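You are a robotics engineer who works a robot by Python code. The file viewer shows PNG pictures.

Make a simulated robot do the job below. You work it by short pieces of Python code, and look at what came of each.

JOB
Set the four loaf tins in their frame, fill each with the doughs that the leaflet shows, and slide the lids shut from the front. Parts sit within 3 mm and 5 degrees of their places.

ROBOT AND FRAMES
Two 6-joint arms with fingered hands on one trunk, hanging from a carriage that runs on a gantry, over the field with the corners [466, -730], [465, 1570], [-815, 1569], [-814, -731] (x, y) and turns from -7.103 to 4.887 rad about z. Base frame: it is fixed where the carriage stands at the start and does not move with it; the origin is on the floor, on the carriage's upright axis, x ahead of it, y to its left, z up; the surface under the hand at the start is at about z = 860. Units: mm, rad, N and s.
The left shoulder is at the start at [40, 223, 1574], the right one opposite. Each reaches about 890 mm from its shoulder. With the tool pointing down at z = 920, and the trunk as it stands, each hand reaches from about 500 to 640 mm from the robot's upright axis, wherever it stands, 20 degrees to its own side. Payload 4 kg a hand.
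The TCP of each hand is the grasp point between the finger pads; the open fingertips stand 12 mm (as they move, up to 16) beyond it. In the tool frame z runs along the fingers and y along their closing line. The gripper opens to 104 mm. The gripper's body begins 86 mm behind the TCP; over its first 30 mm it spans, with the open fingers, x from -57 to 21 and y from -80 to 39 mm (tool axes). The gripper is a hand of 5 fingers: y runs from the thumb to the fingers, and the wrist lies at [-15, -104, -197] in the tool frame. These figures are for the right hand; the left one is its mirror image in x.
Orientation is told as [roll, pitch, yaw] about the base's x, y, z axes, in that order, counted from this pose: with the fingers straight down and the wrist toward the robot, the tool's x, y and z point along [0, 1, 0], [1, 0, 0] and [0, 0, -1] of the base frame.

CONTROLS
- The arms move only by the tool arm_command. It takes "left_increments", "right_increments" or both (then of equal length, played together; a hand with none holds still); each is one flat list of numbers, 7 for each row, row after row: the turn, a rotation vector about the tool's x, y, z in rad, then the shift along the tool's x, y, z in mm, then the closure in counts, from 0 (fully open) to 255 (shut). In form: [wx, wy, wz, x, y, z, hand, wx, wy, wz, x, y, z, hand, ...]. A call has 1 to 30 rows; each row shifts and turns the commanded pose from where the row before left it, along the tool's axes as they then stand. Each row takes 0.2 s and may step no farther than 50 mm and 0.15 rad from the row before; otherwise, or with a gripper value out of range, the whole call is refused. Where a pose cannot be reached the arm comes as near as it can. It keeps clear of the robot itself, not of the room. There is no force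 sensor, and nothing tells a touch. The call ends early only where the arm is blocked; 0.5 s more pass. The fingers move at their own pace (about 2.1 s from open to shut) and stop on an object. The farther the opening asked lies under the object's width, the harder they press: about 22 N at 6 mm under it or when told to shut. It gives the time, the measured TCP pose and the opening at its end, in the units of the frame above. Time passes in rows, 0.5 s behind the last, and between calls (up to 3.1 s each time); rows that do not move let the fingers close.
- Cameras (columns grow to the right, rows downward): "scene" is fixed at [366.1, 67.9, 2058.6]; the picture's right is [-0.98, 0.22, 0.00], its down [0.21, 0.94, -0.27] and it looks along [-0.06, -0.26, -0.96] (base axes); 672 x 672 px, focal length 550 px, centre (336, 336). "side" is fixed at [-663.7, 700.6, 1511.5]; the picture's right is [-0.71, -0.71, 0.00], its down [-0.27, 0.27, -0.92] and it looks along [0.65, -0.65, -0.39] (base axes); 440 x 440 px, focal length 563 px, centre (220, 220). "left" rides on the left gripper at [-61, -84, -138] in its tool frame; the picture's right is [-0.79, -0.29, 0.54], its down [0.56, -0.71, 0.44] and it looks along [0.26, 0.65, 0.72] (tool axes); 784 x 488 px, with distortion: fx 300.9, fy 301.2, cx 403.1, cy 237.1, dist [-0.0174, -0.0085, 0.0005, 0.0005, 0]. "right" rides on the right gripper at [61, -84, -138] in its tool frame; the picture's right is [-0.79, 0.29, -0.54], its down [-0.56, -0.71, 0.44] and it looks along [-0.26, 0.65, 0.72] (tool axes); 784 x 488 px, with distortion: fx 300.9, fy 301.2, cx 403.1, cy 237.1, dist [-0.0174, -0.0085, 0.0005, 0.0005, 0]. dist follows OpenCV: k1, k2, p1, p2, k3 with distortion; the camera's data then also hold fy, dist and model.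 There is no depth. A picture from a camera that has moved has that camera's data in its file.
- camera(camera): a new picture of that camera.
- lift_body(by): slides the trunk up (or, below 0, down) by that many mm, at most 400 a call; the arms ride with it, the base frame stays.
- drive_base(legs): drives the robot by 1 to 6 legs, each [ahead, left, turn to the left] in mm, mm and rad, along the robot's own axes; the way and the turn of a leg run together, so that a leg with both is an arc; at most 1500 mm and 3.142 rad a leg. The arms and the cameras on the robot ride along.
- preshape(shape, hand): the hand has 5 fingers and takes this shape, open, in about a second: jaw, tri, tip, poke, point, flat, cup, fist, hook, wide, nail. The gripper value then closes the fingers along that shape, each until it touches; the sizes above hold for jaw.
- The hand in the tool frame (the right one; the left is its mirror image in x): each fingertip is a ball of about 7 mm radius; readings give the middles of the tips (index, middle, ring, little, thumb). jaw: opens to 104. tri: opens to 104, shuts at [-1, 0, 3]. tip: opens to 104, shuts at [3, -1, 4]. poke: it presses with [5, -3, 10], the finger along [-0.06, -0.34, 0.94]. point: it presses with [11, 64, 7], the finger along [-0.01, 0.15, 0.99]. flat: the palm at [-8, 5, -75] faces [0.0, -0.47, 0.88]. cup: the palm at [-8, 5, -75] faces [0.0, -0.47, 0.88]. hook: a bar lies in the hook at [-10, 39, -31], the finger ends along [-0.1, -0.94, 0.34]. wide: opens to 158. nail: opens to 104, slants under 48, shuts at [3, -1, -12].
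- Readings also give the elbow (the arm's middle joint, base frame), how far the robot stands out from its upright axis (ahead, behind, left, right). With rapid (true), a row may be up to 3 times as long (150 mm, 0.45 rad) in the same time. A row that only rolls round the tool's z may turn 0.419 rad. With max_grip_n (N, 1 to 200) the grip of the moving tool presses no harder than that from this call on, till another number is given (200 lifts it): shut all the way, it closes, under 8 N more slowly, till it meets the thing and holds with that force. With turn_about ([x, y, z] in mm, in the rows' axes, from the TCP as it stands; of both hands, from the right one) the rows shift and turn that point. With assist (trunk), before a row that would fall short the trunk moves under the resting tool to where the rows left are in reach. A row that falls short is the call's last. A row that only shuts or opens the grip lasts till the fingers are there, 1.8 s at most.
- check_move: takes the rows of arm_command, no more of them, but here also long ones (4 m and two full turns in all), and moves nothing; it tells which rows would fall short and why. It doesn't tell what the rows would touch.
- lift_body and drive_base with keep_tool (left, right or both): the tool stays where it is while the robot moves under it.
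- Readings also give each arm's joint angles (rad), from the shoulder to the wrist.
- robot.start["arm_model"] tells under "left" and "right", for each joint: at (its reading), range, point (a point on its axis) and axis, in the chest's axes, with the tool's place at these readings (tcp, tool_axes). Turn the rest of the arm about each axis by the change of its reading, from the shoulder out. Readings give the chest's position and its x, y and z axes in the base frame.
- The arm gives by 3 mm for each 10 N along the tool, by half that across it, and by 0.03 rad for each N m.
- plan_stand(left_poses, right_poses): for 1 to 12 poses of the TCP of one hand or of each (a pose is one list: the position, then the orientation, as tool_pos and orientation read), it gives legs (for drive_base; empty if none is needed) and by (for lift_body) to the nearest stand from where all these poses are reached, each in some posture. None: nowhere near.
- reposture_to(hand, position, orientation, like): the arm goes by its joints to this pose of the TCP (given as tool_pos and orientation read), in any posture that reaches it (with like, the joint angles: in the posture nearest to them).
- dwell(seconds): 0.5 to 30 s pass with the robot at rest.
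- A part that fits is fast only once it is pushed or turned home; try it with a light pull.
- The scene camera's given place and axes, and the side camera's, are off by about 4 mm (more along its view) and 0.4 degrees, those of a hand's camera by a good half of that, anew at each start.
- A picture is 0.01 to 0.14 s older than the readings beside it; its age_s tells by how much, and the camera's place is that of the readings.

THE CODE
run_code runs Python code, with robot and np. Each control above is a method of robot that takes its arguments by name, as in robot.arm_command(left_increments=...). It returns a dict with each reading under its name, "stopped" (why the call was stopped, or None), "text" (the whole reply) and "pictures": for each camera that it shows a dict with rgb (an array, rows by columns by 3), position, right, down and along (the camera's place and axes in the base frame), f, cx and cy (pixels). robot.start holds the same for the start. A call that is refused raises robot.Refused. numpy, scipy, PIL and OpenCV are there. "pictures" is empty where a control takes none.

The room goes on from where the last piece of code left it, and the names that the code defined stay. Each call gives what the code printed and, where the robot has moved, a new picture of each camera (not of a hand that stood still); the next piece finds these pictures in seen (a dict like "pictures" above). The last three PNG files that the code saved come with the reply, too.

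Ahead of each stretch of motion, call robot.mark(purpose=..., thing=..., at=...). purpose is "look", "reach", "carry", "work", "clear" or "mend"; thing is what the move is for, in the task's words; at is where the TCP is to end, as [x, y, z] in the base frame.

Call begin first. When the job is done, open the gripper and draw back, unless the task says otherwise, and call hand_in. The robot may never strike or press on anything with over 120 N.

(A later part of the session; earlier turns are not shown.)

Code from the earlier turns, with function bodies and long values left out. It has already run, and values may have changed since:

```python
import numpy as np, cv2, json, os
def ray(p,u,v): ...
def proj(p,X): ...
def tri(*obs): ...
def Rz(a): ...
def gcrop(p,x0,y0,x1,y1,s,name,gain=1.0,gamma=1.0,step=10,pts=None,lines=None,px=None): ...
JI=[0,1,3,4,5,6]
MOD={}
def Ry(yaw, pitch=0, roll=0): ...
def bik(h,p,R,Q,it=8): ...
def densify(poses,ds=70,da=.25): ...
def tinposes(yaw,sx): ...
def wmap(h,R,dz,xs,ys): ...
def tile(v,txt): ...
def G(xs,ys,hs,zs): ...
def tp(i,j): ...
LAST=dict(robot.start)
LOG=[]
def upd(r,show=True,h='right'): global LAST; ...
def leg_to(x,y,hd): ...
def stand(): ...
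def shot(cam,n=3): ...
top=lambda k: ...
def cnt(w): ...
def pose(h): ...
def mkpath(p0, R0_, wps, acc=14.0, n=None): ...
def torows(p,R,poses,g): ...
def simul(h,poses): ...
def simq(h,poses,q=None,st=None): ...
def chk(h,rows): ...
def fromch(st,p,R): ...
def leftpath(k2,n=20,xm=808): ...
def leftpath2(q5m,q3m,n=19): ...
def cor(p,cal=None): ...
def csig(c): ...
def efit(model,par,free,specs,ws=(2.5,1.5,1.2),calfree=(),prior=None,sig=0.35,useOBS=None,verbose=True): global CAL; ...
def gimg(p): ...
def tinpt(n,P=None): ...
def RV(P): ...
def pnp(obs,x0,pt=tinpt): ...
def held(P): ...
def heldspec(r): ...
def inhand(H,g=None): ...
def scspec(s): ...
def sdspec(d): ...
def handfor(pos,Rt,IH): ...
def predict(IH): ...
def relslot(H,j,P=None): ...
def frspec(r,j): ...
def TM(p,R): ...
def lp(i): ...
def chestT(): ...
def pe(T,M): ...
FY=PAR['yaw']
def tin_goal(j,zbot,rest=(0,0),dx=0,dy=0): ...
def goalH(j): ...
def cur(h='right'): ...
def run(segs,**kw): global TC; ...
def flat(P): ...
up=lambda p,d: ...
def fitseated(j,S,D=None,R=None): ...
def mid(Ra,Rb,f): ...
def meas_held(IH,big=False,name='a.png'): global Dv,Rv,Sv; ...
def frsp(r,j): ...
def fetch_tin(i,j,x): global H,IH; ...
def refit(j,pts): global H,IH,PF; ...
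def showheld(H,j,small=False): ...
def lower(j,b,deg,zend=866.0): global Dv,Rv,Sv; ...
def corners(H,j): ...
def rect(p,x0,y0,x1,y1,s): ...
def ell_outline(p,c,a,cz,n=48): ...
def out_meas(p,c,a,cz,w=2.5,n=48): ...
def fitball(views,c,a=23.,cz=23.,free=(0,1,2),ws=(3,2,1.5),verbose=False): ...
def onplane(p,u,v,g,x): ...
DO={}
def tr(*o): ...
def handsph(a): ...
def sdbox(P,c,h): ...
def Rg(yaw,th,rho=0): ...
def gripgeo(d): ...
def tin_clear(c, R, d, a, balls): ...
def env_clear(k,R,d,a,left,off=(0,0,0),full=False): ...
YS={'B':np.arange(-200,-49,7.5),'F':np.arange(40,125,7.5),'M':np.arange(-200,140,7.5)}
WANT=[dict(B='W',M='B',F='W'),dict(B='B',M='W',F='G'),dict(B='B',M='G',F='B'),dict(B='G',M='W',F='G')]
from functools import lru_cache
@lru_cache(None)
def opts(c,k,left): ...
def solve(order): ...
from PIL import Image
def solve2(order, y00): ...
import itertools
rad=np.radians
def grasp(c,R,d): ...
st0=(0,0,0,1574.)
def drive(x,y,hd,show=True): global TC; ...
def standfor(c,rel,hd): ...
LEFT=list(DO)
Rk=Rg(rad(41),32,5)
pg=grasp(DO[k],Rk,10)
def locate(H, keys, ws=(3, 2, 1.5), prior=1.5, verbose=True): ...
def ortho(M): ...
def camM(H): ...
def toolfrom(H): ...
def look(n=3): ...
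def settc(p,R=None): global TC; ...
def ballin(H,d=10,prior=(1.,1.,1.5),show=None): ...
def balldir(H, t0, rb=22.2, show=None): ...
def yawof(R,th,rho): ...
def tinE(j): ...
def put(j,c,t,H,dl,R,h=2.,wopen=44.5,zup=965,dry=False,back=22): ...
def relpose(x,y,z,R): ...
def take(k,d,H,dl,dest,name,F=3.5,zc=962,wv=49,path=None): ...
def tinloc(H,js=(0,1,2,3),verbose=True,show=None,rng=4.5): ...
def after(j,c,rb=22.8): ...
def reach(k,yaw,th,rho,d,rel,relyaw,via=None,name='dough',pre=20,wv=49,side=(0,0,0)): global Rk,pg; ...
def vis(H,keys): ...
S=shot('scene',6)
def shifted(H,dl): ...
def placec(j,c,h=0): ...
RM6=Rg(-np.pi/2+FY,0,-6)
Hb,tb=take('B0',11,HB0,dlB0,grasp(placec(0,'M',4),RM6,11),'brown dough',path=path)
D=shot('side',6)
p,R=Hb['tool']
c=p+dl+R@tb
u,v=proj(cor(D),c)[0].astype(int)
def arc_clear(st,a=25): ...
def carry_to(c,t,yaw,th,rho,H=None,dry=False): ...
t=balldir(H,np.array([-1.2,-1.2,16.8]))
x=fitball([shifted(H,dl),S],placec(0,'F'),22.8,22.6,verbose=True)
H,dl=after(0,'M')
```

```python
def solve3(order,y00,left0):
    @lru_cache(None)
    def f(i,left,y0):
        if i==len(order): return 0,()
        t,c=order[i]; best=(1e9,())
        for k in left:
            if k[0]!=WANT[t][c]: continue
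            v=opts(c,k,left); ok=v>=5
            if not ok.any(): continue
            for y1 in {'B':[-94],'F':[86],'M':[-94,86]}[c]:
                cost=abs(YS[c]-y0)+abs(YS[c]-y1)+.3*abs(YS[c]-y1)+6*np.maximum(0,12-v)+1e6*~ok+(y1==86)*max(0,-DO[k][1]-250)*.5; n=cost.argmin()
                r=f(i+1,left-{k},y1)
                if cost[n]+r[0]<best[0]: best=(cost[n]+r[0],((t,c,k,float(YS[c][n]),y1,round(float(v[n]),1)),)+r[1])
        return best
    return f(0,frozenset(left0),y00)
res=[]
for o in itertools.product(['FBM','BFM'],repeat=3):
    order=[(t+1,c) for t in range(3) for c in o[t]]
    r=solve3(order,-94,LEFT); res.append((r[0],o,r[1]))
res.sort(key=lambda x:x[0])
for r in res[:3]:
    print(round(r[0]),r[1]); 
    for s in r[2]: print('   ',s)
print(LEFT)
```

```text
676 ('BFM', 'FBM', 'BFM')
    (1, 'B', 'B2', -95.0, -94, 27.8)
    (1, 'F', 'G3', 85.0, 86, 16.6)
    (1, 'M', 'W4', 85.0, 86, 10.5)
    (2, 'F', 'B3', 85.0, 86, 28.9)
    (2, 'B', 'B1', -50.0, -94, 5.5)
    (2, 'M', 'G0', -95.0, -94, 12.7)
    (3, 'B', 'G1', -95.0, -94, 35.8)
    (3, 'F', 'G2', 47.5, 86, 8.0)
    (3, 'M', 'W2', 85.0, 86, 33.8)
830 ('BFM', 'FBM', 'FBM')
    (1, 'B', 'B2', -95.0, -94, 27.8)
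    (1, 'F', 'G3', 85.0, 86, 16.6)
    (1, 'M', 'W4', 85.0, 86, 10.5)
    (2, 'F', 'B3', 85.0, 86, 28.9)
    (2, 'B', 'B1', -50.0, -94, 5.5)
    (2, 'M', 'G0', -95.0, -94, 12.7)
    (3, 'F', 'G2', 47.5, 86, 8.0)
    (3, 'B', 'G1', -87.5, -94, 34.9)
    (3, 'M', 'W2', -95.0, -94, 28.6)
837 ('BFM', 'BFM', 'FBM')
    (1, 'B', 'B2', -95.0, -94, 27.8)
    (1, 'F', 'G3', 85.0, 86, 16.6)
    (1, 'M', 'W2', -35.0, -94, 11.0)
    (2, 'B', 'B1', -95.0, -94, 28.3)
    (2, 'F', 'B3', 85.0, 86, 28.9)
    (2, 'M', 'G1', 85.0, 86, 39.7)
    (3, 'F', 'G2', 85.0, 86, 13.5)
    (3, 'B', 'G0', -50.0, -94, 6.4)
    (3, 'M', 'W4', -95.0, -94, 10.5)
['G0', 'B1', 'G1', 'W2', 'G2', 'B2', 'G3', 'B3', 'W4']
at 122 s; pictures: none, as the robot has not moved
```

```python
PLAN=[(1,'B','B1',-140),(1,'F','G3',86),(1,'M','W2',86),(2,'F','B3',86),(2,'B','B2',-94),(2,'M','G0',-94),(3,'B','G1',-94),(3,'F','G2',86),(3,'M','W4',86)]
lf=list(LEFT)
for j,c,k,y in PLAN:
    assert WANT[j][c]==k[0]
    th,rho,d=(0,0,11) if c=='M' else (32,5,10)
    print(j,c,k,[(y+e,round(min(env_clear(k,Rg(rad(y+e),th,rho),d,31.6,lf,off=-s*Rg(rad(y+e),th,rho)[:,2])[0] for s in (0,10,20,40)),1)) for e in (-20,-10,-5,0,5,10,20)]); lf.remove(k)
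for h in (0,1,2,3): print(h,tin_clear([0,-55,-36.5+h],Rg(rad(-90),32,5),10.5,28.3,[55.5]),tin_clear([0,-55,-36.5+h],Rg(rad(-90),36,5),10.5,28.3,[55.5]),tin_clear([0,0,-36.5+h],Rg(rad(-90),0,0),11.5,28,[55.5,-55.5]))
```

```text
1 B B1 [(-160, 15.5), (-150, 9.1), (-145, 6.9), (-140, 5.7), (-135, 5.6), (-130, 6.5), (-120, -1.2)]
1 F G3 [(66, 13.3), (76, 14.3), (81, 15.1), (86, 16.1), (91, 16.7), (96, 16.0), (106, 15.4)]
1 M W2 [(66, 1.0), (76, 0.6), (81, 1.0), (86, 2.0), (91, 2.5), (96, 1.3), (106, 0.3)]
2 F B3 [(66, 28.2), (76, 28.5), (81, 28.7), (86, 27.4), (91, 26.5), (96, 26.7), (106, 29.9)]
2 B B2 [(-114, 25.0), (-104, 32.8), (-99, 36.9), (-94, 40.0), (-89, 42.0), (-84, 42.1), (-74, 39.4)]
2 M G0 [(-114, 17.5), (-104, 16.1), (-99, 15.1), (-94, 12.3), (-89, 10.4), (-84, 9.7), (-74, 12.6)]
3 B G1 [(-114, 40.3), (-104, 37.0), (-99, 36.1), (-94, 35.7), (-89, 35.9), (-84, 34.0), (-74, 25.4)]
3 F G2 [(66, 17.4), (76, 14.7), (81, 13.6), (86, 13.4), (91, 13.4), (96, 13.6), (106, 16.0)]
3 M W4 [(66, 13.2), (76, 13.1), (81, 13.2), (86, 13.3), (91, 13.3), (96, 13.1), (106, 12.9)]
0 {'side': (2.3, 'ring1.0'), 'end': (4.4, 'mid0.75'), 'floor': (6.1, 'th0.0'), 'ball': (21.1, 'th2.0')} {'side': (0.5, 'ring1.0'), 'end': (6.2, 'mid0.0'), 'floor': (4.0, 'th0.0'), 'ball': (16.3, 'th2.0')} {'side': (3.5, 'ring2.0'), 'end': (32.8, 'mid2.0'), 'floor': (23.7, 'mid0.0'), 'ball': (0.5, 'th0.0')}
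1 {'side': (3.3, 'ring1.0'), 'end': (4.4, 'mid0.75'), 'floor': (7.1, 'th0.0'), 'ball': (21.8, 'th2.0')} {'side': (1.4, 'ring1.0'), 'end': (6.2, 'mid0.0'), 'floor': (5.0, 'th0.0'), 'ball': (17.0, 'th2.0')} {'side': (4.5, 'ring2.0'), 'end': (33.1, 'mid2.0'), 'floor': (24.7, 'mid0.0'), 'ball': (1.0, 'th0.0')}
2 {'side': (4.2, 'ring1.0'), 'end': (4.5, 'mid0.75'), 'floor': (8.1, 'th0.0'), 'ball': (22.5, 'th2.0')} {'side': (2.4, 'ring1.0'), 'end': (6.2, 'mid0.0'), 'floor': (6.0, 'th0.0'), 'ball': (17.6, 'th2.0')} {'side': (5.5, 'ring2.0'), 'end': (33.4, 'mid2.0'), 'floor': (25.7, 'mid0.0'), 'ball': (1.6, 'th0.0')}
3 {'side': (4.9, 'idx1.0'), 'end': (4.5, 'mid0.5'), 'floor': (9.1, 'th0.0'), 'ball': (23.2, 'th2.0')} {'side': (3.4, 'ring1.0'), 'end': (6.2, 'mid0.0'), 'floor': (7.0, 'th0.0'), 'ball': (18.3, 'th2.0')} {'side': (6.5, 'ring2.0'), 'end': (33.8, 'mid2.0'), 'floor': (26.7, 'mid0.0'), 'ball': (2.1, 'th0.0')}
at 122 s; pictures: none, as the robot has not moved
```

```python
PLAN=[(1,'B','B2',-94),(1,'F','G3',86),(1,'M','W2',45),(2,'F','B3',86),(2,'B','B1',-94),(2,'M','G0',-94),(3,'B','G1',-94),(3,'F','G2',86),(3,'M','W4',86)]
lf=list(LEFT)
for j,c,k,y in PLAN:
    assert WANT[j][c]==k[0]
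    th,rho,d=(0,0,11) if c=='M' else (32,5,10)
    print(j,c,k,[(y+e,round(min(env_clear(k,Rg(rad(y+e),th,rho),d,31.6,lf,off=-s*Rg(rad(y+e),th,rho)[:,2])[0] for s in (0,10,20,40)),1)) for e in (-20,-10,-5,0,5,10,20)]); lf.remove(k)
```

```text
1 B B2 [(-114, 25.0), (-104, 31.9), (-99, 29.2), (-94, 27.5), (-89, 26.7), (-84, 26.8), (-74, 25.5)]
1 F G3 [(66, 13.3), (76, 14.3), (81, 15.1), (86, 16.1), (91, 16.7), (96, 16.0), (106, 15.4)]
1 M W2 [(25, 9.6), (35, 12.0), (40, 9.7), (45, 7.4), (50, 5.4), (55, 3.6), (65, 1.2)]
2 F B3 [(66, 28.2), (76, 28.5), (81, 28.7), (86, 29.1), (91, 29.5), (96, 30.1), (106, 30.1)]
2 B B1 [(-114, 15.4), (-104, 23.8), (-99, 28.2), (-94, 28.0), (-89, 27.2), (-84, 27.4), (-74, 24.2)]
2 M G0 [(-114, 17.5), (-104, 16.1), (-99, 15.1), (-94, 12.3), (-89, 10.4), (-84, 9.7), (-74, 12.6)]
3 B G1 [(-114, 40.3), (-104, 37.0), (-99, 36.1), (-94, 35.7), (-89, 35.9), (-84, 34.0), (-74, 25.4)]
3 F G2 [(66, 17.4), (76, 14.7), (81, 13.6), (86, 13.4), (91, 13.4), (96, 13.6), (106, 16.0)]
3 M W4 [(66, 13.2), (76, 13.1), (81, 13.2), (86, 13.3), (91, 13.3), (96, 13.1), (106, 12.9)]
at 122 s; pictures: none, as the robot has not moved
```

```python
PLAN[2]=(1,'M','W2',35)
H,dl=reach('B2',-94,32,5,10,(205,-470),-94,name='brown dough')
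S=shot('scene',6); gcrop(cor(S),140,320,320,445,6,'s.png',gain=1.5,pts=np.vstack([ell_outline(S,placec(0,c_),22.8,22.6,12)[0] for c_ in 'FBM']))
```

```text
clear [27.5, 28.6, 30.2, 33.4, 41.6]
t 125.9 stop None stand [-243.    287.1     0.01 1572.8 ] aim [-244.7   290.23    0.  ] meas-cmd [-2.3  -0.04  0.1 ] [-2.01 -0.17 -4.1 ]
path (30.15070349915979, 'ball', 'th1.75')
rows 8 err 0.0 margin 0.38 smin 100 dq 0.18 [-0.25  0.03  0.98 -1.22 -1.36  2.3 ]
t 128.0 stop None | right [-36.5, -160.7, 910.3] [-0.102, -0.558, -1.588] w 47.4 | base [-242.5, 289.9, 0.016]
  off target [-0.82  0.9   0.7 ] [-1.88 -0.65 -1.37]
delta [ 1.68  0.23 -0.4 ] n 123 med 0.41
at 128 s; pictures: scene, right, left, side, h.png, s.png
```

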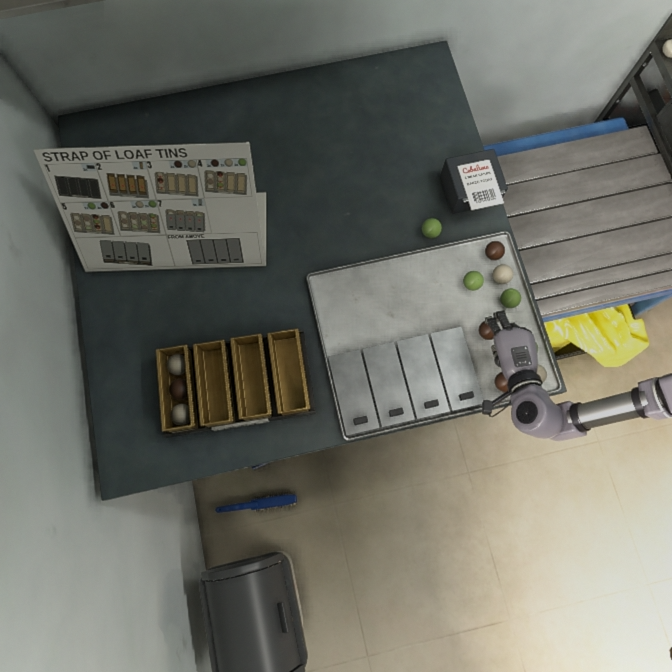

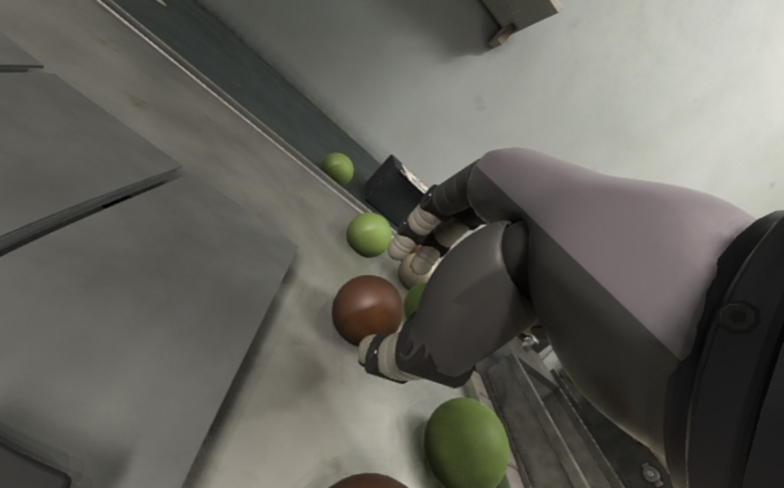

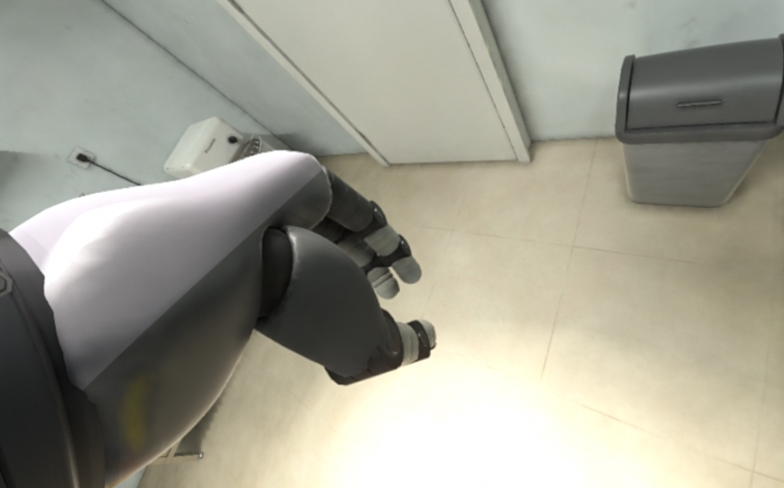

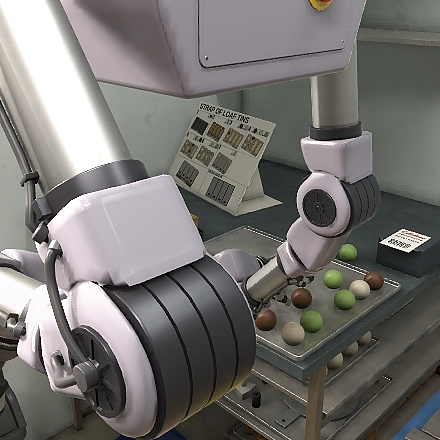

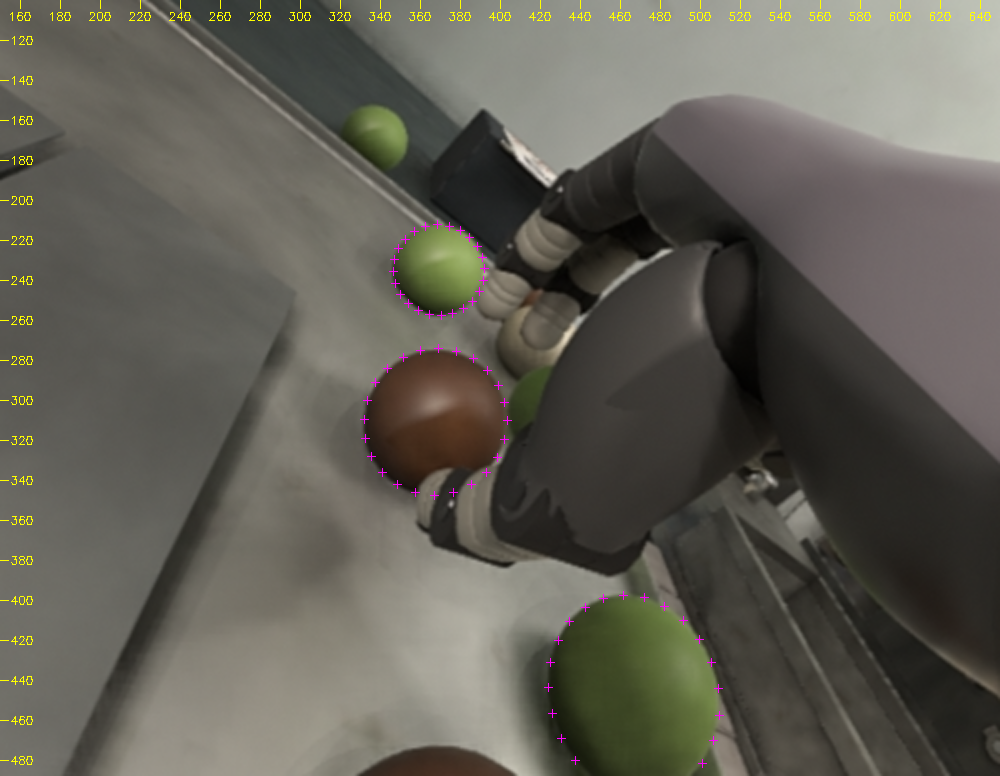

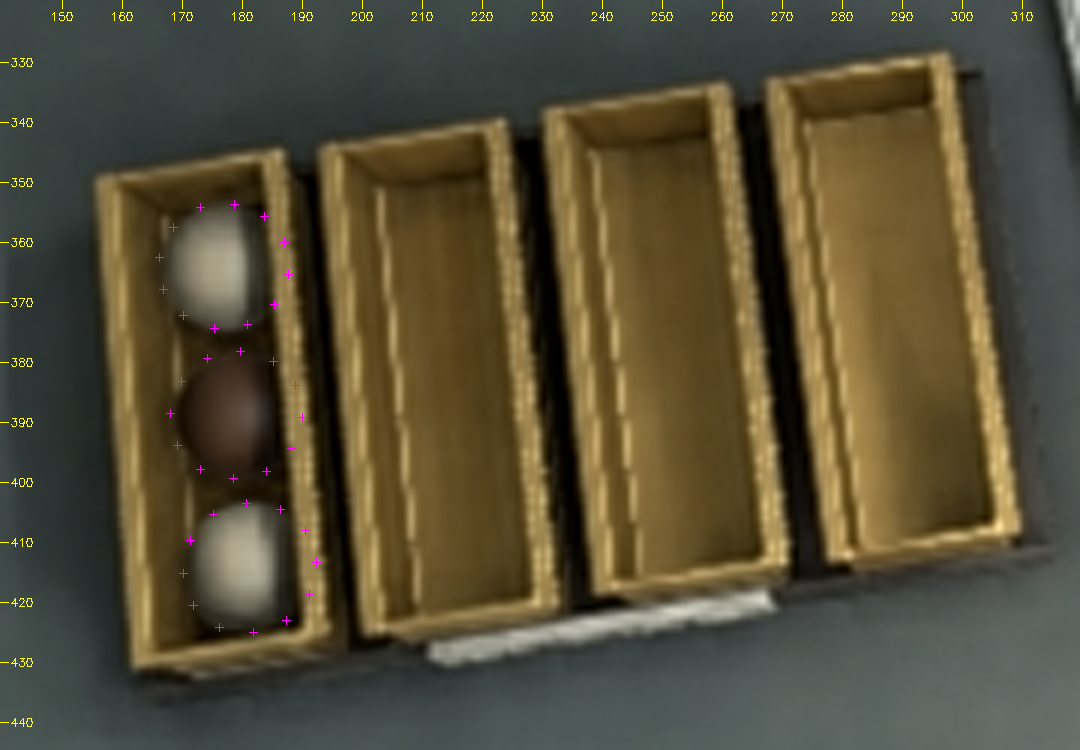

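```python
NAME={'W':'white dough','B':'brown dough','G':'green dough'}
def deliver(j,c,k,yawp,H,dl):
    th,rho,d=(0,0,11) if c=='M' else (32,5,10)
    R=Rg(yawp,th,rho)
    Hb,tb=take(k,d,H,dl,grasp(placec(j,c,1),R,d),NAME[k[0]])
    assert np.linalg.norm(tb-gripgeo(d)[1])<3.5
    carry_to(placec(j,c),tb,yawp,th,rho,Hb); print(LAST['right_fingertips'])
    H=look(); t=balldir(H,gripgeo(d)[1]); dl=tinloc(H,show='t.png')
    print('reading-picture',pose('right')[0]-H['tool'][0])
    assert np.linalg.norm(t-tb)<1.8 and abs(dl).max()<4.2
    put(j,c,t,H,dl,R,h=2 if c=='M' else 1,wopen=41.5 if c=='M' else 42.5,back=30 if c=='M' else 22)
    return after(j,c)
YB=-np.pi/2+FY; YF=np.pi/2+FY
H,dl=deliver(1,'B','B2',YB,H,dl)
```

```text
rows 4 err 0.0 margin 0.44 smin 90 dq 0.05 [-0.21  0.05  0.87 -1.22 -1.32  2.36]
t 129.9 stop None | right [-39.0, -170.9, 893.3] [-0.1, -0.556, -1.589] w 36.1 | base [-242.5, 289.9, 0.016]
  off target [-1.11  1.17  0.6 ] [ 0.09 -2.38 -1.32]
[[8.3, 24.5, 3.9], [-10.5, 23.8, 3.5], [-25.8, -6.9, -57.9], [-41.8, -10.5, -63.2], [0.2, -25.3, 3.8]]
ball in tool [ 0.12  0.19 13.99] r 22.17 n 63 med 0.38
rows 5 err 0.0 margin 0.45 smin 95 dq 0.15 [-0.37  0.05  1.32 -1.16 -1.44  2.09]
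t 131.4 stop None | right [-37.8, -170.9, 973.3] [-0.1, -0.555, -1.589] w 32.9 | base [-242.5, 289.9, 0.016]
  off target [0.09 1.17 0.33] [ 1.09 -2.4  -1.32]
[[7.9, 22.8, 3.6], [-9.7, 22.4, 2.2], [-26.8, -5.6, -61.2], [-41.9, -9.4, -66.8], [0.5, -23.9, 2.4]]
ball in tool [ 1.11 -0.23 14.63] r 21.93 n 61 med 0.61
to [367.36 215.32   0.01] leaflet clearance 175
t 134.9 stop None stand [ 360.3   213.      0.01 1572.9 ] aim [367.36 215.32   0.01] meas-cmd [ 0.86  0.89 -0.17] [-0.94 -3.21 -1.29]
[[6.1, 5.7, 4.9], [-10.0, 1.7, 4.0], [-26.8, -5.6, -61.2], [-41.9, -9.4, -66.8], [-0.4, -5.0, 2.7]]
ball in tool [ 0.3   2.44 12.8 ] r 21.11 n 40 med 0.8
tin delta [ 2.1 -3.6  0.8] n 197 score 0.67
reading-picture [ 0.98 -2.71 -0.19]
Traceback (most recent call last):
  File "code108", line 15, in <module>
    H,dl=deliver(1,'B','B2',YB,H,dl)
         ~~~~~~~^^^^^^^^^^^^^^^^^^^^
  File "code108", line 11, in deliver
    assert np.linalg.norm(t-tb)<1.8 and abs(dl).max()<4.2
           ^^^^^^^^^^^^^^^^^^^^^^^^^^^^^^^^^^^^^^^^^^^^^^
AssertionError
at 135 s; pictures: scene, right, left, side, h.png, t.png
```

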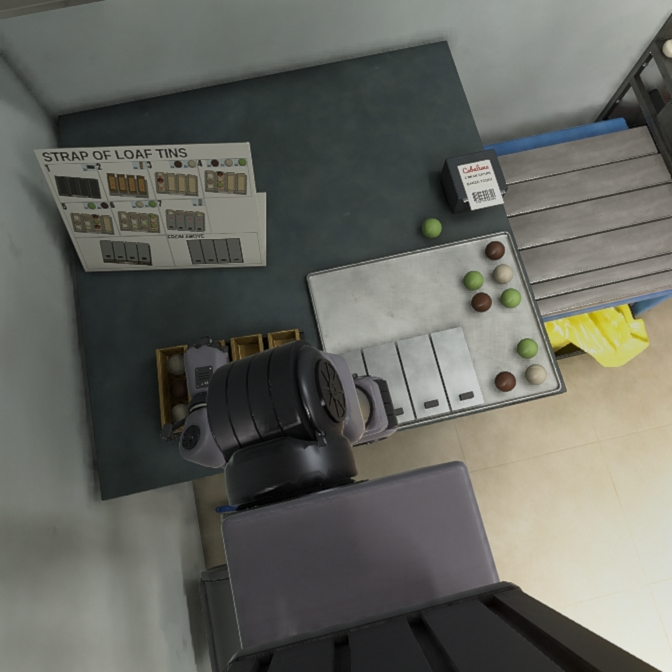

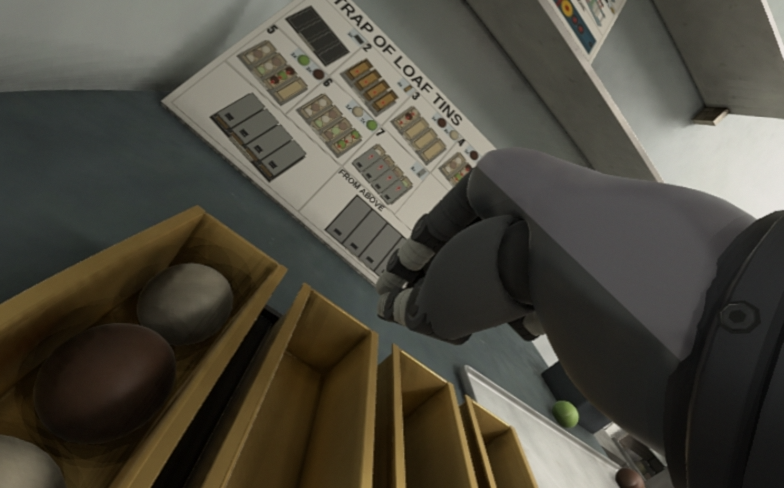

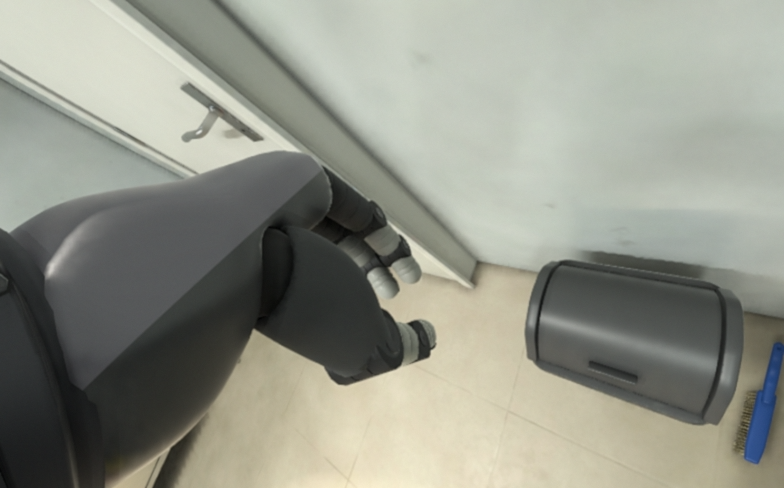

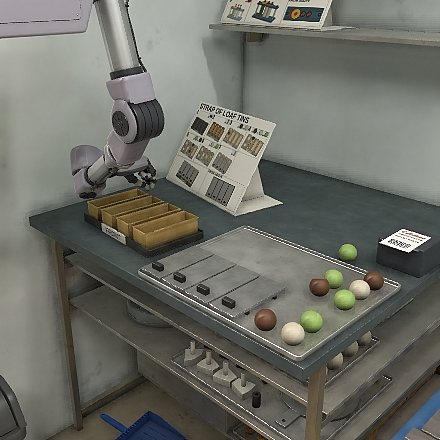

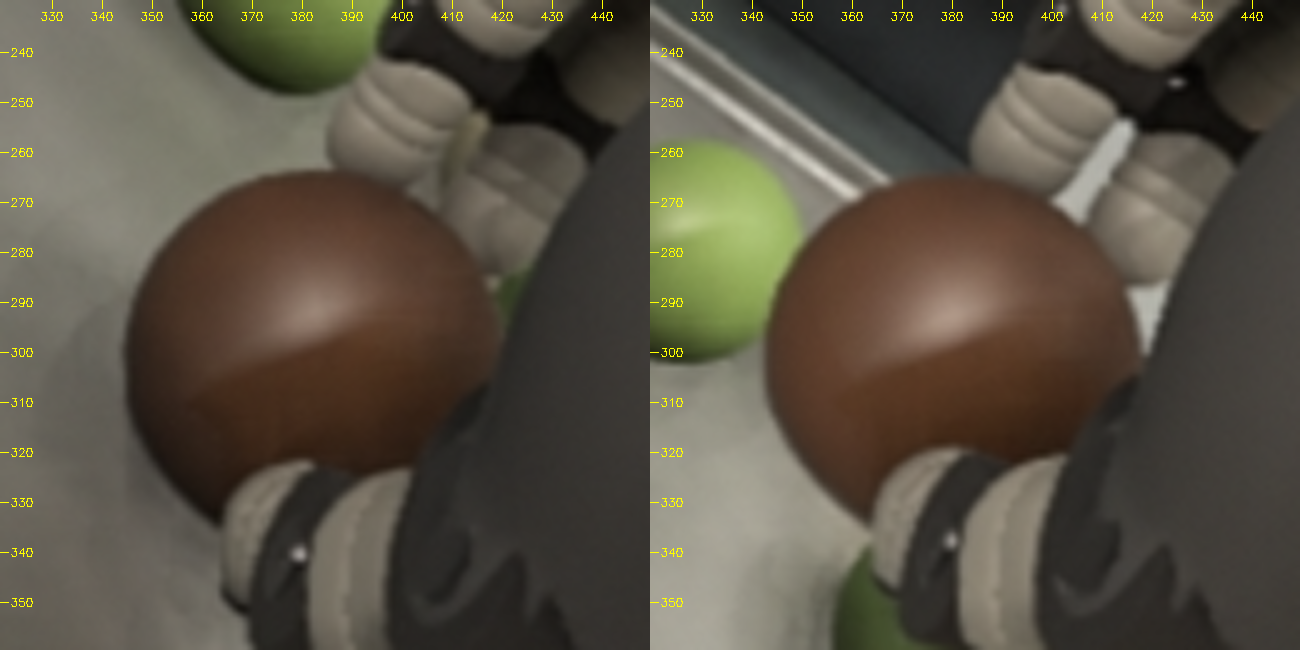

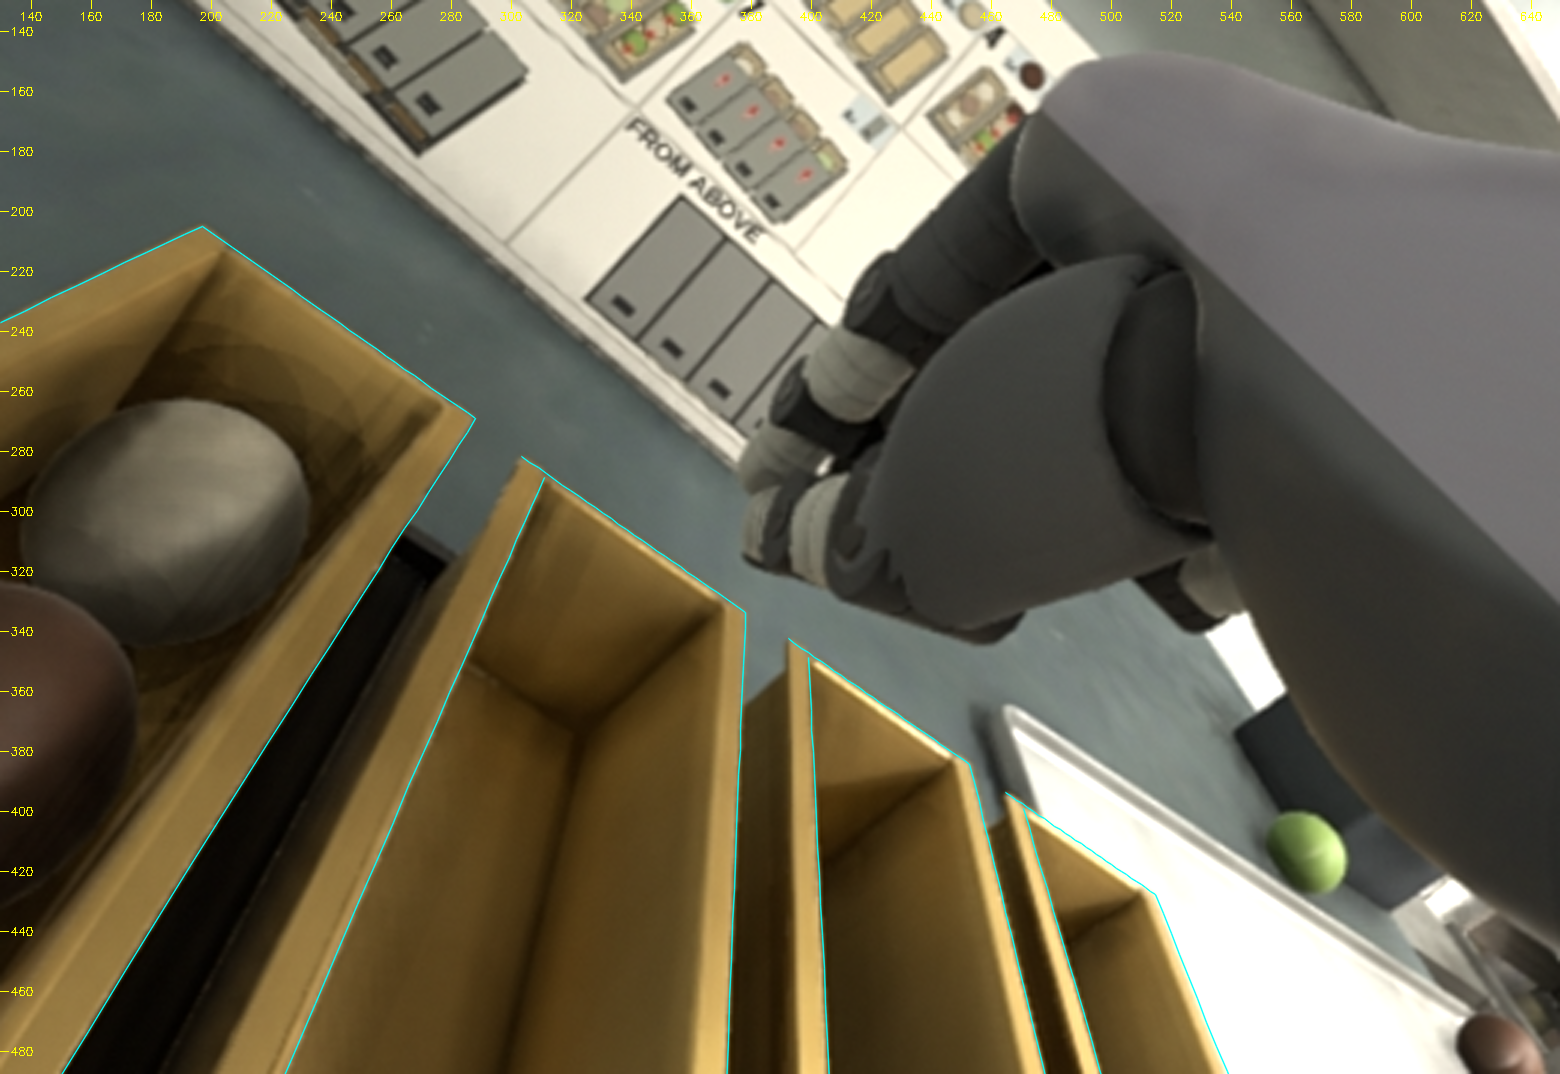

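```python
S=shot('scene',8); D=shot('side',8)
c,e=tri((cor(S),481.5,301.5),(cor(D),320,287)); print(c,e)
x=fitball([S,D],c,22.8,22.6,verbose=True); xs=fitball([S,D],x[:3],22.8,22.6,free=(0,1,2,3,4),verbose=True)
for k in LEFT: print(k,fitball([S,D],DO[k],22.8,22.6)[:3]-DO[k])
u,v=proj(cor(D),c)[0].astype(int); a=gcrop(cor(D),u-25,v-45,u+70,v+35,9,None)
u,v=proj(cor(S),c)[0].astype(int); b=gcrop(cor(S),u-35,v-45,u+45,v+35,9,None)
Image.fromarray(np.hstack([a,b])).save('d.png')
for l in LOG[-5:]: print(l['clock'],l['right_gripper_width'],l['right_fingertips'])
print(LAST['text'][:200])
```

```text
[ -42.88 -245.69  883.58] [0.1, 0.1]
[ -40.77 -244.78  885.66   22.8    22.6 ] n 88 med 0.71
[ -40.91 -244.55  885.48   22.22   22.37] n 90 med 0.65
G0 [-0.08 -0.15 -0.16]
B1 [ 0.05  0.06 -0.2 ]
G1 [ 0.15 -0.08 -0.03]
W2 [-0.17  0.46  0.21]
G2 [ 0.12 -0.04 -0.02]
G3 [-0.01 -0.05 -0.07]
B3 [-0.03 -0.01 -0.1 ]
W4 [ 0.05  0.34 -0.04]
125.9 41.4 [[8.1, 28.0, 3.4], [-9.7, 28.5, 3.9], [-25.9, -6.4, -56.5], [-41.5, -10.2, -61.7], [0.1, -29.2, 2.9]]
128.0 47.4 [[7.8, 31.3, 3.7], [-9.7, 32.0, 3.5], [-26.1, -7.1, -54.9], [-41.5, -10.2, -61.7], [0.0, -32.1, 3.1]]
129.9 36.1 [[8.3, 24.5, 3.9], [-10.5, 23.8, 3.5], [-25.8, -6.9, -57.9], [-41.8, -10.5, -63.2], [0.2, -25.3, 3.8]]
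131.4 32.9 [[7.9, 22.8, 3.6], [-9.7, 22.4, 2.2], [-26.8, -5.6, -61.2], [-41.9, -9.4, -66.8], [0.5, -23.9, 2.4]]
134.9 0.1 [[6.1, 5.7, 4.9], [-10.0, 1.7, 4.0], [-26.8, -5.6, -61.2], [-41.9, -9.4, -66.8], [-0.4, -5.0, 2.7]]
clock: 134.9
left_tool_pos: [549.0, 449.4, 1005.7]
left_orientation: [0.005, 0.034, 0.807]
left_gripper_width: 21.7
left_shape: jaw
left_fingertips: [[-6.7, 17.2, 4.4], [9.3, 17.6, 4.2], [26.6, 19.7,
at 135 s; pictures: d.png
```

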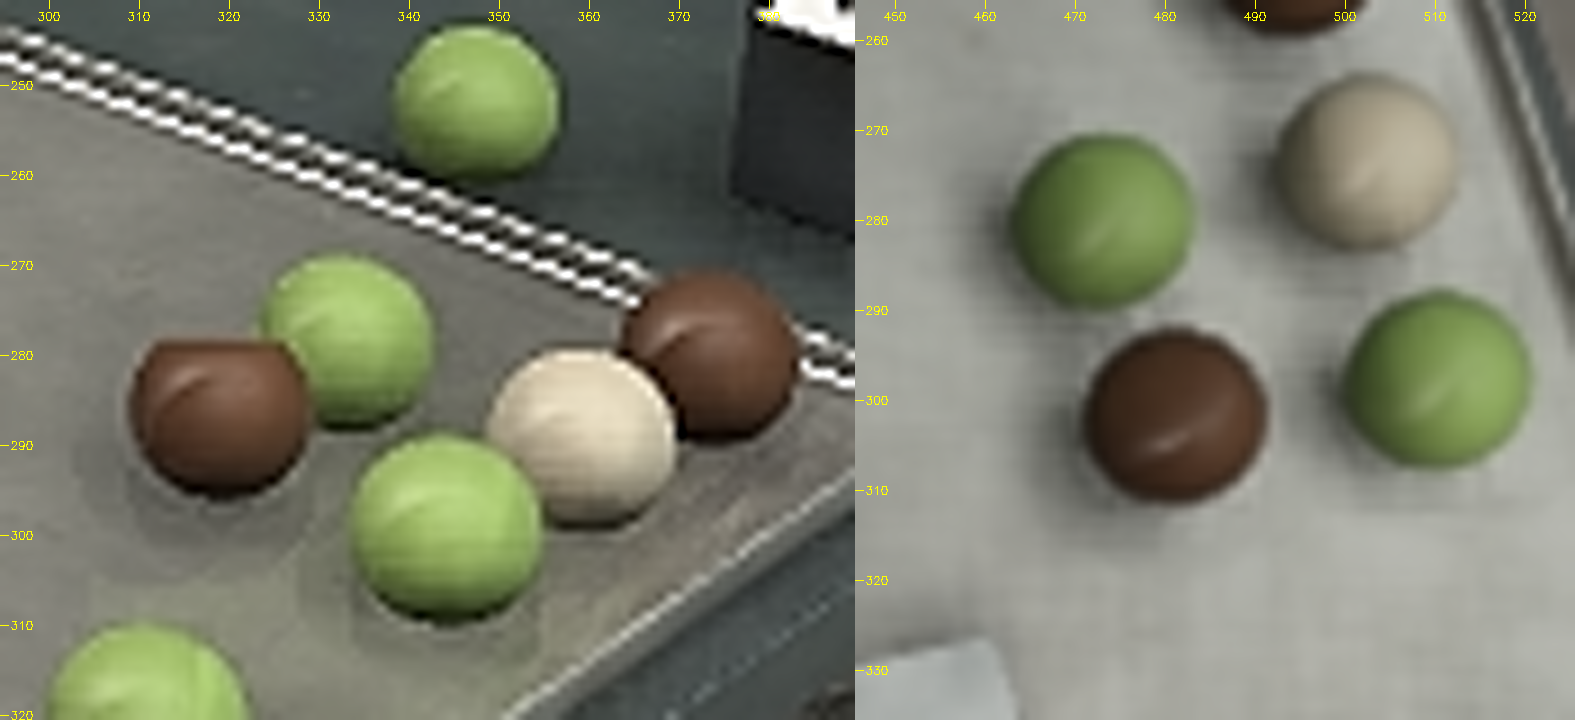

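```python
DO['B2']=np.array([-40.9,-244.6,885.5]); LEFT.append('B2')
o=cor(D)['position']; a1=ray(cor(D),312.5,278.4)[1]; a2=ray(cor(D),325.5,278.7)[1]; N0=np.cross(a1,a2); N0/=np.linalg.norm(N0); N0*=np.sign(N0[2]); print('flat normal',N0,np.degrees(np.arccos(N0[2])),np.degrees(np.arctan2(N0[1],N0[0])),'dist',(o-DO['B2'])@N0)
def flatcirc(c,n,m=24):
    e1=np.cross(n,[1,0,0.]); e1/=np.linalg.norm(e1); e2=np.cross(n,e1); t=np.linspace(0,2*np.pi,m,endpoint=False); return c+16.5*n+15.7*(np.outer(np.cos(t),e1)+np.outer(np.sin(t),e2))
u,v=proj(cor(S),DO['B2'])[0].astype(int); Image.fromarray(np.hstack([gcrop(cor(S),u-16,v-16,u+16,v+16,20,None,gain=2.2,pts=q) for q in (None,flatcirc(DO['B2'],N0))])).save('s.png')
S_,nm=handsph(30.5); ob=gripgeo(6)[1]
print('floor clearance; rows theta, cols rho',list(range(-70,81,10)))
for th in (-50,-40,-30,-20,-10,0,10,20,30,40):
    print(th,[int(round(((S_[:,:3]-ob)@Rg(0,th,rho).T)[:,2].__sub__(S_[:,3]).min()+20.5)) for rho in range(-70,81,10)])
```

```text
flat normal [ 0.32 -0.35  0.88] 28.660625036732668 -47.715882038116796 dist 16.837838063465114
floor clearance; rows theta, cols rho [-70, -60, -50, -40, -30, -20, -10, 0, 10, 20, 30, 40, 50, 60, 70, 80]
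-50 [-27, -20, -13, -7, -8, -8, -7, -6, -7, -7, -8, -7, -6, -4, -6, -36]
-40 [-24, -16, -7, -4, -4, -4, -3, -1, -2, -3, -4, -4, -3, -2, -4, -35]
-30 [-21, -12, -2, 0, 0, 1, 2, 4, 2, 1, 0, 0, 0, 1, -3, -34]
-20 [-19, -8, 2, 4, 5, 6, 7, 9, 7, 6, 5, 4, 4, 3, -4, -35]
-10 [-17, -6, 6, 8, 9, 11, 12, 14, 13, 11, 10, 8, 7, 6, -6, -36]
0 [-15, -4, 9, 12, 14, 16, 17, 19, 18, 16, 14, 12, 10, 9, -11, -38]
10 [-14, -2, 10, 14, 14, 14, 14, 14, 14, 14, 14, 14, 14, 9, -16, -41]
20 [-14, -2, 10, 10, 9, 9, 9, 9, 9, 9, 9, 9, 10, -2, -24, -45]
30 [-14, -3, 7, 6, 5, 4, 3, 3, 3, 4, 4, 5, 4, -14, -32, -49]
40 [-17, -6, 4, 2, 0, -1, -2, -2, -2, -1, 0, 1, -13, -27, -41, -54]
at 135 s; pictures: s.png
```

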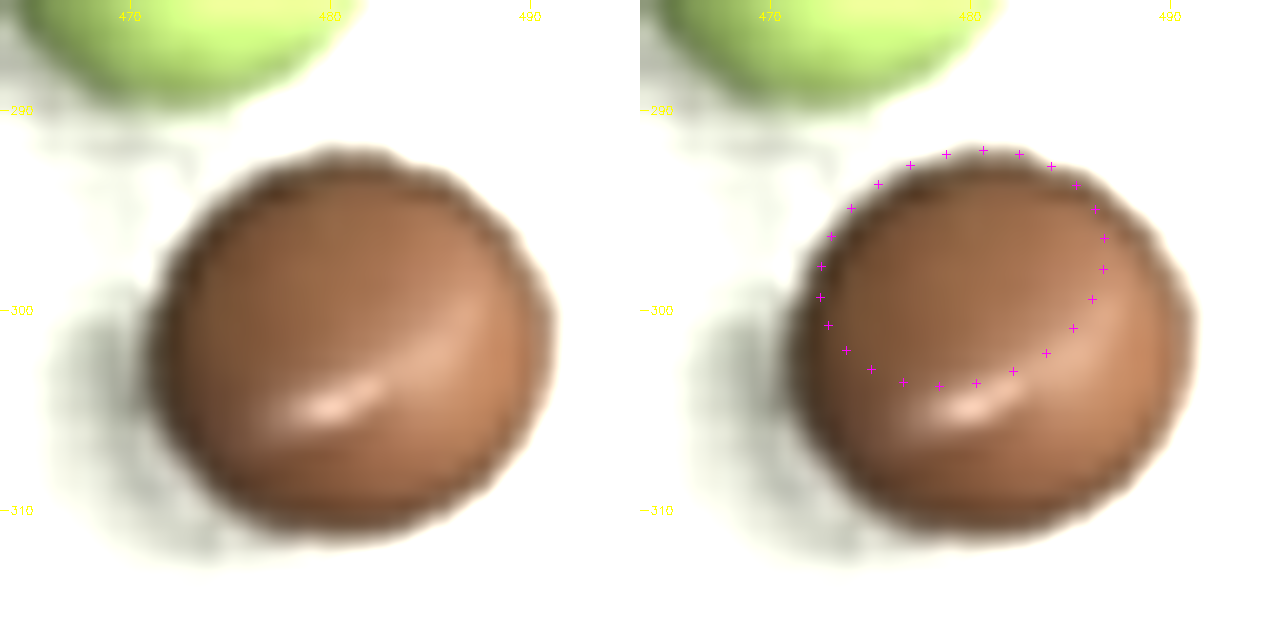

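```python
print(MOD['right']['rng'])
q0=np.array(LAST['right_joint angles'])[JI]; print(q0)
```

```text
[[-1.15  2.97]
 [-0.4   2.57]
 [ 0.03  2.51]
 [-2.86  2.86]
 [-2.01  2.01]
 [-3.    3.  ]]
[-0.37  0.05  1.32 -1.16 -1.44  2.09]
at 135 s; pictures: none, as the robot has not moved
```

```python
rng_=MOD['right']['rng']
def qvert(ry):
    P=mkpath([250,-450,975],Ry(rad(-94)),[([390,-330,975],Ry(rad(ry)),50,0)]); return simq('right',P,q0,st0)[4]
XY=np.array([(x,y) for x in range(0,701,50) for y in range(-700,101,50)],float)
def reachmap(ry,th,rho,z=1574.):
    q=qvert(ry); Q=np.tile(q,(len(XY),1)); ok=np.ones(len(XY),bool); sm=np.full(len(XY),1e9)
    for f in np.linspace(0,1,9)[1:]:
        R=Rg(rad(ry),th*f,rho*f); c=np.c_[np.array([390,-330])*(1-f)+XY*f,np.full(len(XY),960-75*f-z)]
        Qn,e,s,P=bik('right',c-R@gripgeo(6)[1],np.tile(R,(len(XY),1,1)),Q,8); ok&=(e<2)&(abs(Qn-Q).max(1)<.8); sm=np.minimum(sm,s); Q=Qn
    mg=np.minimum(Q-rng_[:,0],rng_[:,1]-Q).min(1); ok&=Q[:,1]>-.1
    val=np.where(ok,np.minimum(sm,mg*300),-1); i=val.argmax(); return val,Q,P[:,3:,2].min(1)+z,i
for ry in range(-135,136,22):
    out=[]
    for rho in (62,45,-45,-56):
        val,Q,low,i=reachmap(ry,0,rho); out.append('%d: %3.0f @%s low %.0f'%(rho,val[i],XY[i].astype(int),low[i]))
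    print(ry,out)
```

```text
-135 ['62:  48 @[   0 -400] low 974', '45:  67 @[   0 -450] low 1011', '-45:  -1 @[   0 -700] low 1001', '-56:  -1 @[   0 -700] low 988']
-113 ['62:  59 @[   0 -450] low 974', '45:  94 @[   0 -500] low 1011', '-45:  -1 @[   0 -700] low 1024', '-56:  -1 @[   0 -700] low 1014']
-91 ['62:  93 @[   0 -400] low 974', '45: 128 @[   0 -400] low 1011', '-45:  -1 @[   0 -700] low 1047', '-56:  -1 @[   0 -700] low 1043']
-69 ['62: 100 @[   0 -400] low 974', '45: 121 @[   0 -450] low 1011', '-45:  -1 @[   0 -700] low 1071', '-56:  -1 @[   0 -700] low 1045']
-47 ['62:  99 @[   0 -400] low 974', '45: 109 @[ 100 -400] low 1011', '-45:  18 @[ 400 -400] low 990', '-56:  21 @[ 400 -400] low 964']
-25 ['62:  90 @[ 150 -400] low 974', '45:  88 @[ 250 -400] low 1011', '-45:  41 @[ 400 -150] low 990', '-56:  36 @[ 400 -300] low 964']
-3 ['62:  64 @[ 350 -350] low 974', '45:  60 @[ 400 -350] low 1011', '-45:  65 @[ 350 -100] low 990', '-56:  60 @[ 250 -100] low 964']
19 ['62:  32 @[ 450 -300] low 974', '45:  32 @[ 500 -250] low 1011', '-45:  90 @[200 -50] low 990', '-56:  83 @[150   0] low 964']
41 ['62:  31 @[   0 -450] low 974', '45:  24 @[ 450 -400] low 1011', '-45: 109 @[100 -50] low 990', '-56:  99 @[ 50 -50] low 964']
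63 ['62:  -1 @[   0 -700] low 1045', '45:  52 @[ 450 -200] low 1011', '-45: 122 @[   0 -100] low 990', '-56: 104 @[   0 -100] low 964']
85 ['62:  -1 @[   0 -700] low 1059', '45:  75 @[ 400 -150] low 1011', '-45:  94 @[   0 -300] low 990', '-56:  73 @[ 100 -100] low 964']
107 ['62:  -1 @[   0 -700] low 1058', '45:  -1 @[   0 -700] low 1074', '-45:  -1 @[   0 -700] low 1057', '-56:  -1 @[   0 -700] low 1050']
129 ['62:  -1 @[   0 -700] low 1058', '45:  -1 @[   0 -700] low 1073', '-45:  -1 @[   0 -700] low 1031', '-56:  -1 @[   0 -700] low 1022']
at 135 s; pictures: none, as the robot has not moved
```

```python
def clr(k,c,y,lf,a=31.):
    th,rho,d=(0,0,8.5) if c=='M' else (26,5,6.5); R=Rg(rad(y),th,rho)
    return min(env_clear(k,R,d,a,lf,off=-s*R[:,2])[0] for s in (0,10,20,40))
def show(k,c,lf,ys): print(k,c,[(y,int(round(clr(k,c,y,lf)))) for y in ys])
YBs=range(-170,-69,10); YFs=range(20,121,10)
lf=list(LEFT)
show('B1','B',lf,YBs); show('B3','B',lf,YBs)
for gone in ('B1','B3'):
    l2=[k for k in lf if k!=gone]; print('gone',gone)
    for k in ('G1','G2','G3'): show(k,'F',l2,YFs)
    for k in ('W2','W4'): show(k,'M',l2,YFs)
for h in (2,3,4): print(h,tin_clear([0,-53.5,-36.5+h],Rg(rad(-90),33,5),6.5,29,[55.5]))
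for h in (4,5,6): print(h,tin_clear([0,0,-36.5+h],Rg(rad(-90),0,0),8.5,28.3,[55.5,-55.5]))
```

```text
B1 B [(-170, 26), (-160, 19), (-150, 14), (-140, 11), (-130, 7), (-120, 0), (-110, -7), (-100, -12), (-90, -15), (-80, -14), (-70, -8)]
B3 B [(-170, 5), (-160, 6), (-150, 9), (-140, 7), (-130, 4), (-120, 1), (-110, -1), (-100, -2), (-90, -2), (-80, -2), (-70, -1)]
gone B1
G1 F [(20, -2), (30, 5), (40, 7), (50, 4), (60, 3), (70, 2), (80, 3), (90, 6), (100, 4), (110, 4), (120, 4)]
G2 F [(20, 2), (30, 4), (40, 7), (50, 7), (60, 0), (70, -7), (80, -12), (90, -15), (100, -14), (110, -9), (120, -2)]
G3 F [(20, 3), (30, 4), (40, 7), (50, 9), (60, 8), (70, 8), (80, 9), (90, 11), (100, 10), (110, 9), (120, 10)]
W2 M [(20, 8), (30, 10), (40, 9), (50, 5), (60, 2), (70, 0), (80, 1), (90, 2), (100, 0), (110, 0), (120, 1)]
W4 M [(20, 8), (30, 10), (40, 13), (50, 12), (60, 7), (70, 3), (80, 0), (90, -1), (100, 0), (110, 3), (120, 7)]
gone B3
G1 F [(20, -2), (30, 5), (40, 7), (50, 4), (60, 3), (70, 2), (80, 3), (90, 6), (100, 4), (110, 4), (120, 4)]
G2 F [(20, 2), (30, 4), (40, 7), (50, 7), (60, 0), (70, -7), (80, -12), (90, -15), (100, -14), (110, -9), (120, -2)]
G3 F [(20, 3), (30, 4), (40, 7), (50, 9), (60, 8), (70, 8), (80, 9), (90, 11), (100, 10), (110, 9), (120, 10)]
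W2 M [(20, 8), (30, 10), (40, 9), (50, 5), (60, 2), (70, 0), (80, 1), (90, 0), (100, 0), (110, 0), (120, 1)]
W4 M [(20, 15), (30, 16), (40, 13), (50, 12), (60, 7), (70, 3), (80, 0), (90, -1), (100, 0), (110, 3), (120, 7)]
2 {'side': (0.5, 'ring1.0'), 'end': (3.7, 'mid0.0'), 'floor': (3.8, 'th0.0'), 'ball': (19.6, 'th2.0')}
3 {'side': (1.5, 'ring1.0'), 'end': (3.7, 'mid0.0'), 'floor': (4.8, 'th0.0'), 'ball': (20.2, 'th2.0')}
4 {'side': (2.4, 'ring1.0'), 'end': (3.7, 'mid0.0'), 'floor': (5.8, 'th0.0'), 'ball': (20.9, 'th2.0')}
4 {'side': (4.5, 'ring2.0'), 'end': (33.0, 'mid2.0'), 'floor': (24.7, 'mid0.0'), 'ball': (0.8, 'th0.0')}
5 {'side': (5.5, 'ring2.0'), 'end': (33.3, 'mid2.0'), 'floor': (25.7, 'mid0.0'), 'ball': (1.3, 'th0.0')}
6 {'side': (6.5, 'ring2.0'), 'end': (33.6, 'mid2.0'), 'floor': (26.7, 'mid0.0'), 'ball': (1.9, 'th0.0')}
at 135 s; pictures: none, as the robot has not moved
```

```python
def reach(k,yaw,th,rho,d,rel,relyaw,via=None,name='dough',pre=22,wv=48,side=(0,0,0),purpose='reach',nodrive=False):
    global Rk,pg
    Rk=Rg(rad(yaw),th,rho); pg=grasp(DO[k],Rk,d)
    cl=[round(env_clear(k,Rk,d,31.,LEFT,off=-s*Rk[:,2]+np.array(side)*max(0,s-pre)/48)[0],1) for s in (0,10,20,40,70)]; print('clear',cl); assert min(cl)>4
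    robot.mark(purpose=purpose,thing=name,at=pg.tolist())
    if not nodrive:
        st=standfor(DO[k],rel,rad(yaw-relyaw)); ac=arc_clear(st); print('leaflet',round(ac)); assert ac>15
        drive(*st)
    H=look(1); settc(.5*(H['tool'][0]+pose('right')[0]))
    w=[(*relpose(*v),45,90) for v in (via or [])]
    w+=[(pg-(pre+44)*Rk[:,2]+side,Rk,45,25),(pg-pre*Rk[:,2],Rk,25,0)]
    worst=(1e9,)
    for p,R in mkpath(*cur(),w):
        v=env_clear(k,R,d,31.,LEFT,off=p-grasp(DO[k],R,d)); worst=min(worst,v)
    print('path',worst); assert worst[0]>4
    run([(w,cnt(wv))]); print(LAST['right_fingertips'])
    H=look(); V=[q for q in vis(H,LEFT) if q!='B2']; dl=locate(H,V)
    gcrop(cor(H),150,100,650,488,2,'h.png',pts=np.vstack([ell_outline(H,DO[q]-dl,22.8,22.6,24)[0] for q in V]),step=20)
    return H,dl
H,dl=reach('B1',-160,26,5,6.5,(205,-480),-103,name='brown dough',purpose='mend')
```

```text
clear [19.3, 20.8, 22.3, 28.2, 41.3]
leaflet 67
t 138.0 stop None stand [ 182.9    72.7    -0.99 1573.6 ] aim [181.06  73.15  -0.99] meas-cmd [-0.51  1.47 -0.37] [-2.68 -1.81  1.4 ]
path (22.622579893051608, 'ball', 'th1.0')
rows 5 err 0.0 margin 0.45 smin 106 dq 0.10 [-0.2   0.07  1.03 -0.98 -1.42  2.22]
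t 139.4 stop None | right [-94.4, -358.2, 910.6] [-0.096, -0.452, -2.756] w 47.7 | base [181.2, 76.2, -0.988]
  off target [ 0.7  -0.41  0.3 ] [-0.89 -0.29 -5.5 ]
[[7.8, 30.9, 4.2], [-10.1, 31.2, 3.8], [-26.0, -6.0, -55.3], [-41.8, -10.3, -62.1], [-0.2, -31.8, 3.1]]
delta [-0.16 -1.96  0.69] n 80 med 0.35
at 139 s; pictures: scene, right, left, side, h.png
```

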